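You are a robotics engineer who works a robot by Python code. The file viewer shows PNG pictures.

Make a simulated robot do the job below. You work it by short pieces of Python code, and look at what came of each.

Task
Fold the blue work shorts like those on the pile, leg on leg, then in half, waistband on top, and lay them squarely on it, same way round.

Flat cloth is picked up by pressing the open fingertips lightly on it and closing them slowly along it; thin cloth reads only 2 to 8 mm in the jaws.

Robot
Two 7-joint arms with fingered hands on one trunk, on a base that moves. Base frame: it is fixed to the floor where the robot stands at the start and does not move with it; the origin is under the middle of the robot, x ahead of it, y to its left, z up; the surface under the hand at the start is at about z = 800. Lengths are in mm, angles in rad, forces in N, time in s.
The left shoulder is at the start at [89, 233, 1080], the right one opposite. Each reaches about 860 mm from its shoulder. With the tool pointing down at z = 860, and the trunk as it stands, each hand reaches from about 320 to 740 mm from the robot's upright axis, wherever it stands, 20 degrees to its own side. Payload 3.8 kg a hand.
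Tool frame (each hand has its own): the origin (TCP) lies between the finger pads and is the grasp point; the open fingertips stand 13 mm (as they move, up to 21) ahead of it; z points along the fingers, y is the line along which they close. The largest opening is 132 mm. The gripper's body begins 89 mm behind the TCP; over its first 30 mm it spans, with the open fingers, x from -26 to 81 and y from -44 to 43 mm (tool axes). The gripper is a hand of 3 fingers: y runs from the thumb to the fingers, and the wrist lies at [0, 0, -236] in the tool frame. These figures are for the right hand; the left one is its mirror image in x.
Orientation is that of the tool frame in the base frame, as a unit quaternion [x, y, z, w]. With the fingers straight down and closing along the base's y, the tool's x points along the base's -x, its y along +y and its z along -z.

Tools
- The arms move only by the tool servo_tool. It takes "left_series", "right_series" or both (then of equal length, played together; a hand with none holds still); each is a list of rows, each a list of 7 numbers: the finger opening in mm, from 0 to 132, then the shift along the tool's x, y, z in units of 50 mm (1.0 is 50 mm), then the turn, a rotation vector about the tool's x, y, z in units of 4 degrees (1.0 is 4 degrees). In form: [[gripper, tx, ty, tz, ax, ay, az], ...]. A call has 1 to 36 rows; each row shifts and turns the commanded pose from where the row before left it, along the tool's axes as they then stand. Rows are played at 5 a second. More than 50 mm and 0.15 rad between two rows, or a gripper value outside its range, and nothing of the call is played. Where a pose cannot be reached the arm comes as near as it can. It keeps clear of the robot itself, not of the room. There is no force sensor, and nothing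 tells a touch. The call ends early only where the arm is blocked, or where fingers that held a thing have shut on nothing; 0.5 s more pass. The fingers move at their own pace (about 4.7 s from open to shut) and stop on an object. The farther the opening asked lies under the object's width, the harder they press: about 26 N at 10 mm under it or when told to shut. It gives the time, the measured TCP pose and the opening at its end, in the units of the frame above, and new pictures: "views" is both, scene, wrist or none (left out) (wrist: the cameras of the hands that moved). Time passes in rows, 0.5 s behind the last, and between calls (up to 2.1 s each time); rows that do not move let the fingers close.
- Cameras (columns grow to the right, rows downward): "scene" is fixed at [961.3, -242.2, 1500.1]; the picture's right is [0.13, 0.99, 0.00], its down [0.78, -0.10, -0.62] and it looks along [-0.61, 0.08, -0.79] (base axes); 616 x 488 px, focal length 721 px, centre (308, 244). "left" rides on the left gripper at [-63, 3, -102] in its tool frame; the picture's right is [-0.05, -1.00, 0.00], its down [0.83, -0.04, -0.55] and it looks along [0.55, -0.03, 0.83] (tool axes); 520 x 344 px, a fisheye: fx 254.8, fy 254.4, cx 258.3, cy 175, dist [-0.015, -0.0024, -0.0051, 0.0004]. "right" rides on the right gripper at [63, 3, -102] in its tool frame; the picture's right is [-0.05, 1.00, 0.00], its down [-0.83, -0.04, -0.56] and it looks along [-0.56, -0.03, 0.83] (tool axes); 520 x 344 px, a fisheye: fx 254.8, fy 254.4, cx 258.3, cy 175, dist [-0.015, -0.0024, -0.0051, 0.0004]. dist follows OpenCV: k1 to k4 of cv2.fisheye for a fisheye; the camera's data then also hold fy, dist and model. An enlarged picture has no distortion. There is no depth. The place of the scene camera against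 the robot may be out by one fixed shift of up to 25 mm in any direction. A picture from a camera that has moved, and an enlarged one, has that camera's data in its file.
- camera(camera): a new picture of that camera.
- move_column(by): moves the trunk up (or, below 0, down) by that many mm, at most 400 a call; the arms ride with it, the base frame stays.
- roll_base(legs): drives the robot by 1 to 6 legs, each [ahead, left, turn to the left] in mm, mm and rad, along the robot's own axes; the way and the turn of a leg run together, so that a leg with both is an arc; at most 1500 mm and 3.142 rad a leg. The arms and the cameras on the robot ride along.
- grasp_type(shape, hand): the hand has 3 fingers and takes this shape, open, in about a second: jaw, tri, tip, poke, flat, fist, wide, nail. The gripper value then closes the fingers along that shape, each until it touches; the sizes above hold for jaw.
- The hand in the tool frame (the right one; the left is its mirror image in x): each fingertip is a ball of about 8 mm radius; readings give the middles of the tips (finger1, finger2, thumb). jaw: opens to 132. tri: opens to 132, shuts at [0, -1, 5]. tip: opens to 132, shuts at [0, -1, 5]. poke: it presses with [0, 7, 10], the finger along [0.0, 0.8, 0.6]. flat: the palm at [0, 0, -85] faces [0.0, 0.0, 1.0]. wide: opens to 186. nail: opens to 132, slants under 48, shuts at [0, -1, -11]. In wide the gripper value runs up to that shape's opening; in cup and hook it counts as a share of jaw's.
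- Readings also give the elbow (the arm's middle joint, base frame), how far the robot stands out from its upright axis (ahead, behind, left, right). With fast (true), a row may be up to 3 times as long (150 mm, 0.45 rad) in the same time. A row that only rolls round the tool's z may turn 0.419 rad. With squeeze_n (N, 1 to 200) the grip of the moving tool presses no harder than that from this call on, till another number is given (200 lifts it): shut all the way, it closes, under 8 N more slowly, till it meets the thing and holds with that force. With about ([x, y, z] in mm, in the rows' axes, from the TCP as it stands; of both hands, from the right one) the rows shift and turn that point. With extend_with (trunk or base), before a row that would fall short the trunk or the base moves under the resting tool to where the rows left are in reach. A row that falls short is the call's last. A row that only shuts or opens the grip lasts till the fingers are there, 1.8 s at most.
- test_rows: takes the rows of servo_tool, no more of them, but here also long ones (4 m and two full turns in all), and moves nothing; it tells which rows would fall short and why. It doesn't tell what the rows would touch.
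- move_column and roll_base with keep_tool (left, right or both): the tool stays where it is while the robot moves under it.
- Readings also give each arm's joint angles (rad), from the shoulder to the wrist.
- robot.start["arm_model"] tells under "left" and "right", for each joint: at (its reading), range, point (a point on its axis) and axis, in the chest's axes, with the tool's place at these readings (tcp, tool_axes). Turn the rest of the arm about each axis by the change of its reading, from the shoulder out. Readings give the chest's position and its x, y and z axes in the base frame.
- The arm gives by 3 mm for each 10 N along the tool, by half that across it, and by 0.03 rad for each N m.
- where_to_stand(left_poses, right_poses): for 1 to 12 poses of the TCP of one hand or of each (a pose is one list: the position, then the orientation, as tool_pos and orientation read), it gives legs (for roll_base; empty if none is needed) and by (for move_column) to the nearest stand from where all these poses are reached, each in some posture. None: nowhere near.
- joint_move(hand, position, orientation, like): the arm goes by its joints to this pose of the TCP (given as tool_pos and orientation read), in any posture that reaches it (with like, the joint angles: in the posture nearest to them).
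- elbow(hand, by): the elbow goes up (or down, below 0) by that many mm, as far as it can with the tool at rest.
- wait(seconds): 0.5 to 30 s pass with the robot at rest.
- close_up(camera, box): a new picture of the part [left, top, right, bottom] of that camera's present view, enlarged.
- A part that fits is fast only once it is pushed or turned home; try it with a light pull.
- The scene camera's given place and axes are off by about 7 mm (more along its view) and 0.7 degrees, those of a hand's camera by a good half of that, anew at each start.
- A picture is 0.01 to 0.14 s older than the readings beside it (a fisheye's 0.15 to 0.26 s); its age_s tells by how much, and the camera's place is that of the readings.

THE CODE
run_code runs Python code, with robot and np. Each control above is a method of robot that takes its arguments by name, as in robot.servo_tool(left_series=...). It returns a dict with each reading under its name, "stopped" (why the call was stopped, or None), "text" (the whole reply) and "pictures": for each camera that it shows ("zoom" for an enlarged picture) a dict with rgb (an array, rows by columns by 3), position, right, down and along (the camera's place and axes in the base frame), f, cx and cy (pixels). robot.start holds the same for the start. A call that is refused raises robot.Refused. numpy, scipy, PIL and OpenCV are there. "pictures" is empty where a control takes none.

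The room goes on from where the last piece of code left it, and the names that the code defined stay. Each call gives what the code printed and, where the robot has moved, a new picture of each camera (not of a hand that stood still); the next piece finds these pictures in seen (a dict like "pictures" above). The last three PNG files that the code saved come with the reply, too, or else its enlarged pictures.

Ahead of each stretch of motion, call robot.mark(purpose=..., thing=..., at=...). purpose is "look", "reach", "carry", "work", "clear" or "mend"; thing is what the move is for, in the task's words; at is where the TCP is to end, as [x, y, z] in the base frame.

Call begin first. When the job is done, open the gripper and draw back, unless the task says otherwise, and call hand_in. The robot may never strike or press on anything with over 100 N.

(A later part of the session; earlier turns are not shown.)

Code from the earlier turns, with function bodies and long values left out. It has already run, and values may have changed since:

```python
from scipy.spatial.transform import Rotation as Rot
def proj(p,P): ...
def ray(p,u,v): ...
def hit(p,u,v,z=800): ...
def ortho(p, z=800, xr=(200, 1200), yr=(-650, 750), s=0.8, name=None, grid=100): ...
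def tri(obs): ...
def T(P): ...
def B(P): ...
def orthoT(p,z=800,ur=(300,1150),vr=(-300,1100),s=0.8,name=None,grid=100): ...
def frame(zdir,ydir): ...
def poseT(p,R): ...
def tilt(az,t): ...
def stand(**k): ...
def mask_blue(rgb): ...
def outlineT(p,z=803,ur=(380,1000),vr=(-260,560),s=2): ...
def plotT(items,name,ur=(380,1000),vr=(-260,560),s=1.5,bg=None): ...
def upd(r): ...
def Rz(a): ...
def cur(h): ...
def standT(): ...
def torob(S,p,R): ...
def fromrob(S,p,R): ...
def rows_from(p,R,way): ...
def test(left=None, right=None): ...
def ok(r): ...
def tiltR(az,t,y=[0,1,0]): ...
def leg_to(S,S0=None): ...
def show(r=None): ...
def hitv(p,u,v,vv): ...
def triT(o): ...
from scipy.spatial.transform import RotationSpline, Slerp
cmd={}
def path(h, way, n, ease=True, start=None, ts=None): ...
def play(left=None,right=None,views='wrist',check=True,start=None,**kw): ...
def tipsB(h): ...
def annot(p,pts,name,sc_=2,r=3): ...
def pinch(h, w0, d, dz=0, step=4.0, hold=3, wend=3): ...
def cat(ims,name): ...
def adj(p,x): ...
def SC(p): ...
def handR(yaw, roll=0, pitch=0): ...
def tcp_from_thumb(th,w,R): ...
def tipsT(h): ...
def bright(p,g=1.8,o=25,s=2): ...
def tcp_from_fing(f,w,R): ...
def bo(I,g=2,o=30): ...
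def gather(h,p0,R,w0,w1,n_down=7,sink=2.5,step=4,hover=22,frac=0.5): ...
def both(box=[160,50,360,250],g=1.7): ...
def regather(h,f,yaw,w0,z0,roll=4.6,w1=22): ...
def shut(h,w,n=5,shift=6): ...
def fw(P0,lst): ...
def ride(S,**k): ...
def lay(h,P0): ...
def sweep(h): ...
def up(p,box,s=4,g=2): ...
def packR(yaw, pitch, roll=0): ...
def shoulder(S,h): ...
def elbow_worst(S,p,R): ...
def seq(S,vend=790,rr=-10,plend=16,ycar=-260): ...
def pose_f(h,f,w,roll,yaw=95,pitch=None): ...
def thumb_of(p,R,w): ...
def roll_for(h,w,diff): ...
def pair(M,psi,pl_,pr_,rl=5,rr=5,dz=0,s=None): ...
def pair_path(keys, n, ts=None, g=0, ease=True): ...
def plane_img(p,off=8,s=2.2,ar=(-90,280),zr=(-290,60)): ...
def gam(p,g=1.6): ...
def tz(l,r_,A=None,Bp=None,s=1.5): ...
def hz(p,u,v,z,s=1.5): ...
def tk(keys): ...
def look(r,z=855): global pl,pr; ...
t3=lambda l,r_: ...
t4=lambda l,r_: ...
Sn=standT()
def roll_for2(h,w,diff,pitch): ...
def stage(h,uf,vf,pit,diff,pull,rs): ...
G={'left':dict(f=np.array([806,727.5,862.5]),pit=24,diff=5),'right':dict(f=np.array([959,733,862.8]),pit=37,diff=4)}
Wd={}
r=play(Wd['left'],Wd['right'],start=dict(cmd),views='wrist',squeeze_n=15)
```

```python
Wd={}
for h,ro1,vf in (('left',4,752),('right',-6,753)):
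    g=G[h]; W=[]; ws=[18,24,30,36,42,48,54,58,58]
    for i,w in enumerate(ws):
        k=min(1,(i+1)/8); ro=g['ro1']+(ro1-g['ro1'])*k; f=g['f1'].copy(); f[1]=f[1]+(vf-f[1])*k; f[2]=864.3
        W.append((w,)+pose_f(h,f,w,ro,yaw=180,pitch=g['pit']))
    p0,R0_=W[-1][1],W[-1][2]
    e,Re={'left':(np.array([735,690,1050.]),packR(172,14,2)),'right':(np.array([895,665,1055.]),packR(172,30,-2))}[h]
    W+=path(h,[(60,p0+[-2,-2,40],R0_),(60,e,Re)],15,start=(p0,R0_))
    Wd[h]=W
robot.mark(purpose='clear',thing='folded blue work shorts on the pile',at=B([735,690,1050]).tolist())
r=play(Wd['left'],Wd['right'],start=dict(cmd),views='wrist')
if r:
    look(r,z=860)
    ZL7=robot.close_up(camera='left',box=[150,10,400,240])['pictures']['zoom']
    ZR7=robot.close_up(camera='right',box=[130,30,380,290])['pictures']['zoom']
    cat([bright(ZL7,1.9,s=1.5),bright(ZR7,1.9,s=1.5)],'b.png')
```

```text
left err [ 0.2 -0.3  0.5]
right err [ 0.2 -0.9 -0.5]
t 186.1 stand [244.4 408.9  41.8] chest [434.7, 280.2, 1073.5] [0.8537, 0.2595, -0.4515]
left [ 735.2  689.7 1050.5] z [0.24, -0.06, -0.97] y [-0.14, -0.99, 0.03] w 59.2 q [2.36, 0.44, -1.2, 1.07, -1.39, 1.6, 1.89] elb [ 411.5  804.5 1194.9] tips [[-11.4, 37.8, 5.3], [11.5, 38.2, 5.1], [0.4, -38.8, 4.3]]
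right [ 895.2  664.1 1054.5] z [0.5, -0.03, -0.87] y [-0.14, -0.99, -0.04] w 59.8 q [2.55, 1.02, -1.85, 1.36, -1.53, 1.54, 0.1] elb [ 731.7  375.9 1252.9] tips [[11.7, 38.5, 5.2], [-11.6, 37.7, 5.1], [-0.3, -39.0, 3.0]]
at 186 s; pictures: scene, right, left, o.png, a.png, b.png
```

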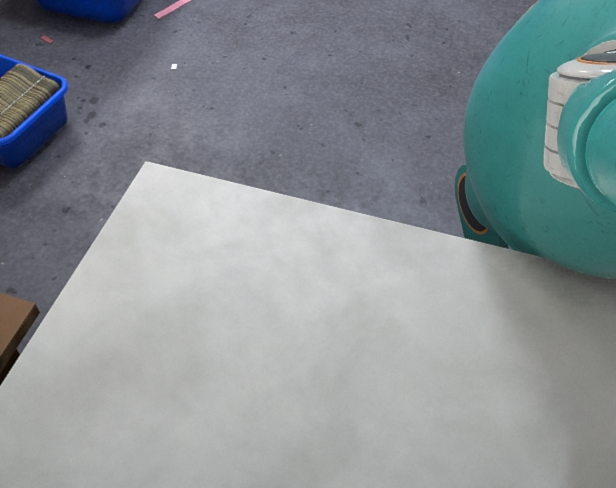

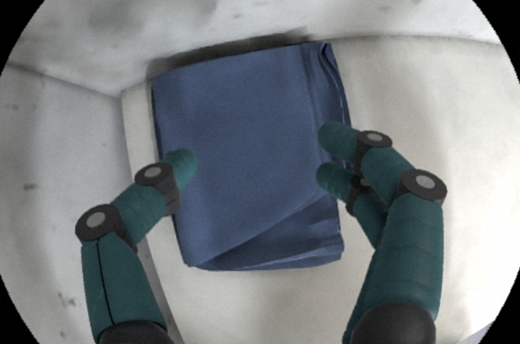

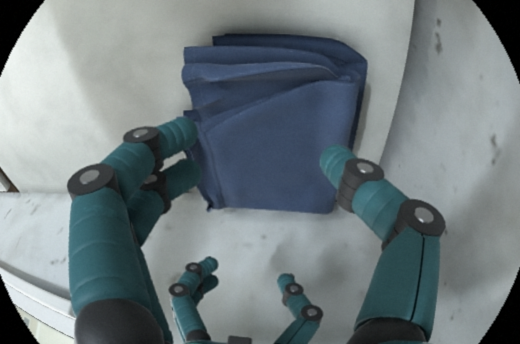

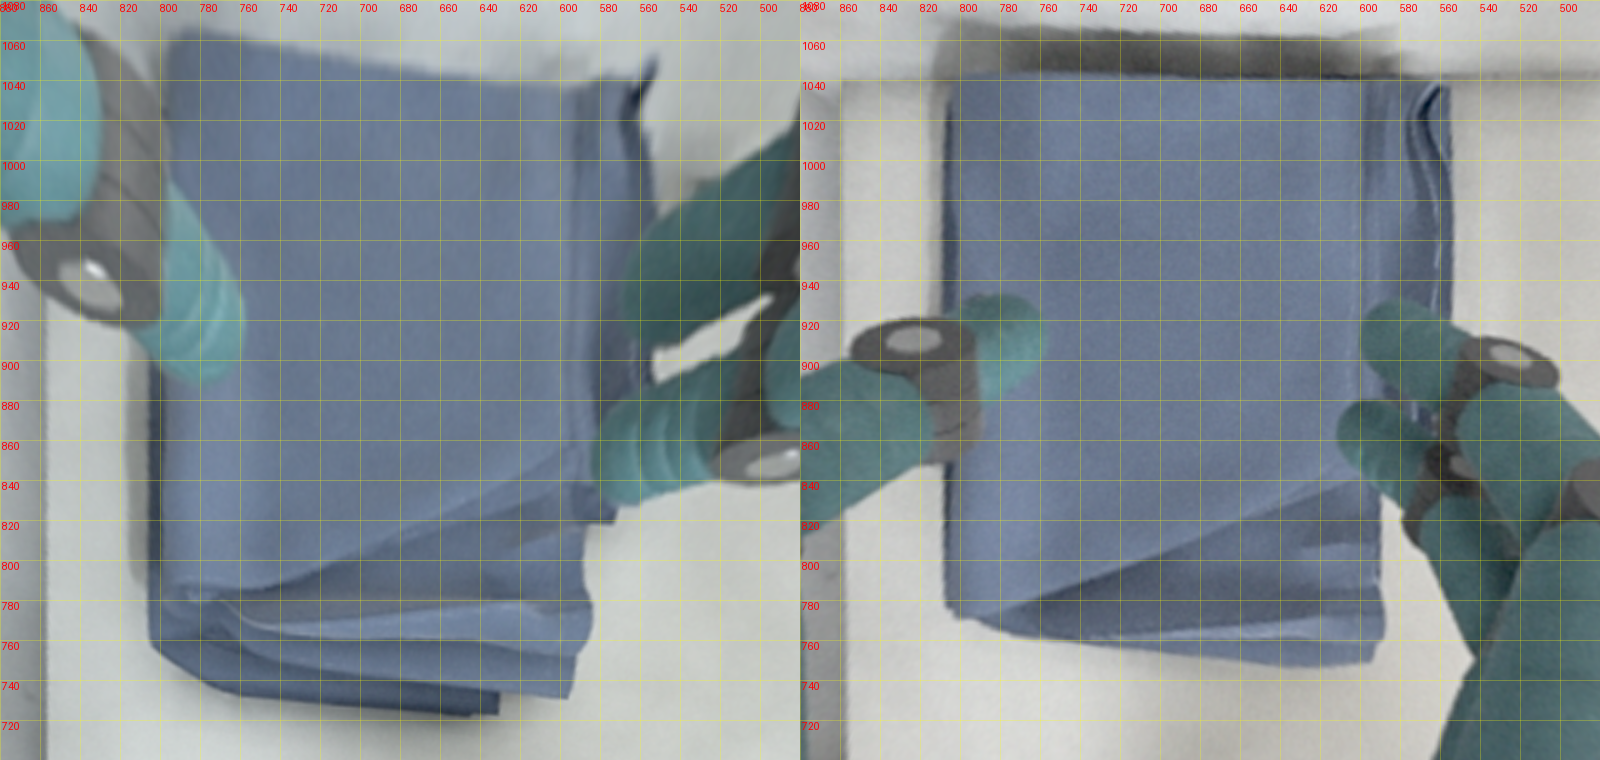

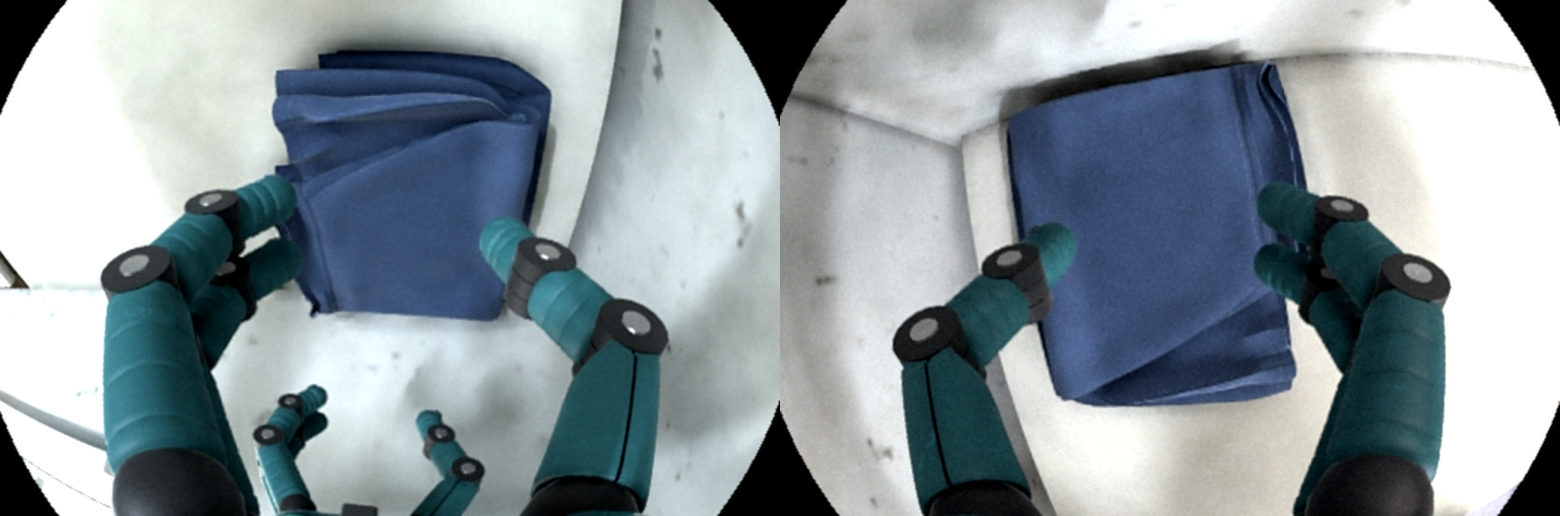

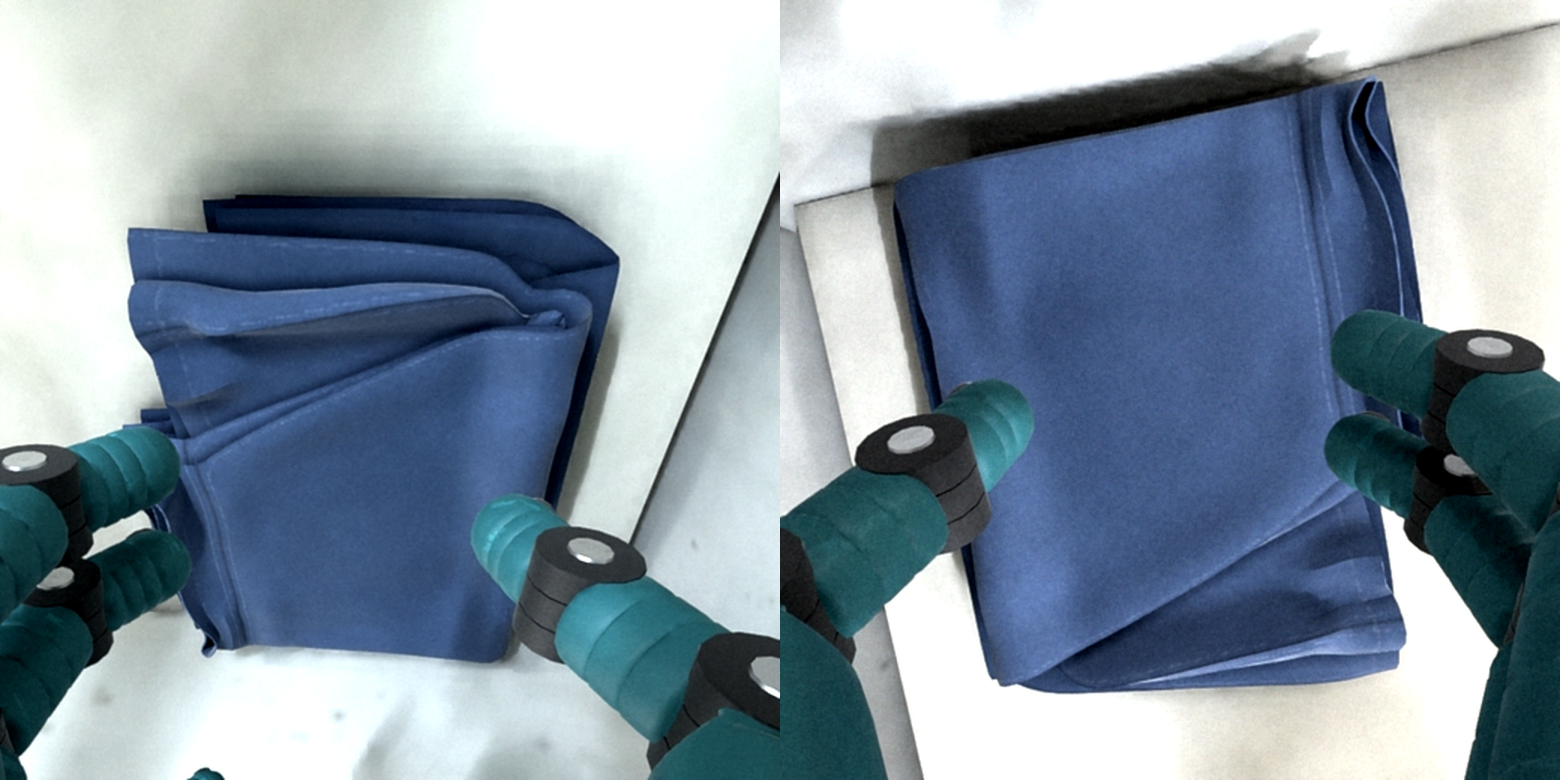

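```python
t7=lambda l,r_: tz(l,r_,ZL7,ZR7)
print('band far corner',t7((208,656),(1372,78)))
print('band seam far',t7((240,647),(1305,92)))
print('fold far corner',t7((500,661),(903,178)))
print('pile near fold corner',t7((619,262),(993,679)))
print('hem corner, top leg',t7((134,284),(1404,643)))
print('hem corner, bottom leg',t7((130,229),(1398,668)))
print('pile band far corner (z=839)',T(hit(ZR7,(1382-780)/1.5,82/1.5,839)))
print('fold edge (z=865)',[T(hit(ZR7,(u-780)/1.5,v/1.5,865)).round(0).tolist() for u,v in [(900,205),(928,330),(945,395),(985,620)]])
```

```text
band far corner (array([1031.1,  563.5,  875.7]), array([0.3, 0.3]))
band seam far (array([1036.5,  589.1,  863.8]), array([2.4, 2.4]))
fold far corner (array([1030.1,  786.8,  883.9]), array([0.1, 0.1]))
pile near fold corner (array([766.7, 813.5, 841.6]), array([0.5, 0.5]))
hem corner, top leg (array([756.7, 587.4, 852.3]), array([1., 1.]))
hem corner, bottom leg (array([737.4, 589.2, 839.3]), array([0.3, 0.3]))
pile band far corner (z=839) [1044.4  547.3  839. ]
fold edge (z=865) [[1026.0, 800.0, 865.0], [962.0, 799.0, 865.0], [928.0, 797.0, 865.0], [808.0, 801.0, 865.0]]
at 186 s; pictures: none, as the robot has not moved
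```

Request:
hand_in()

```text
Handed in.
```

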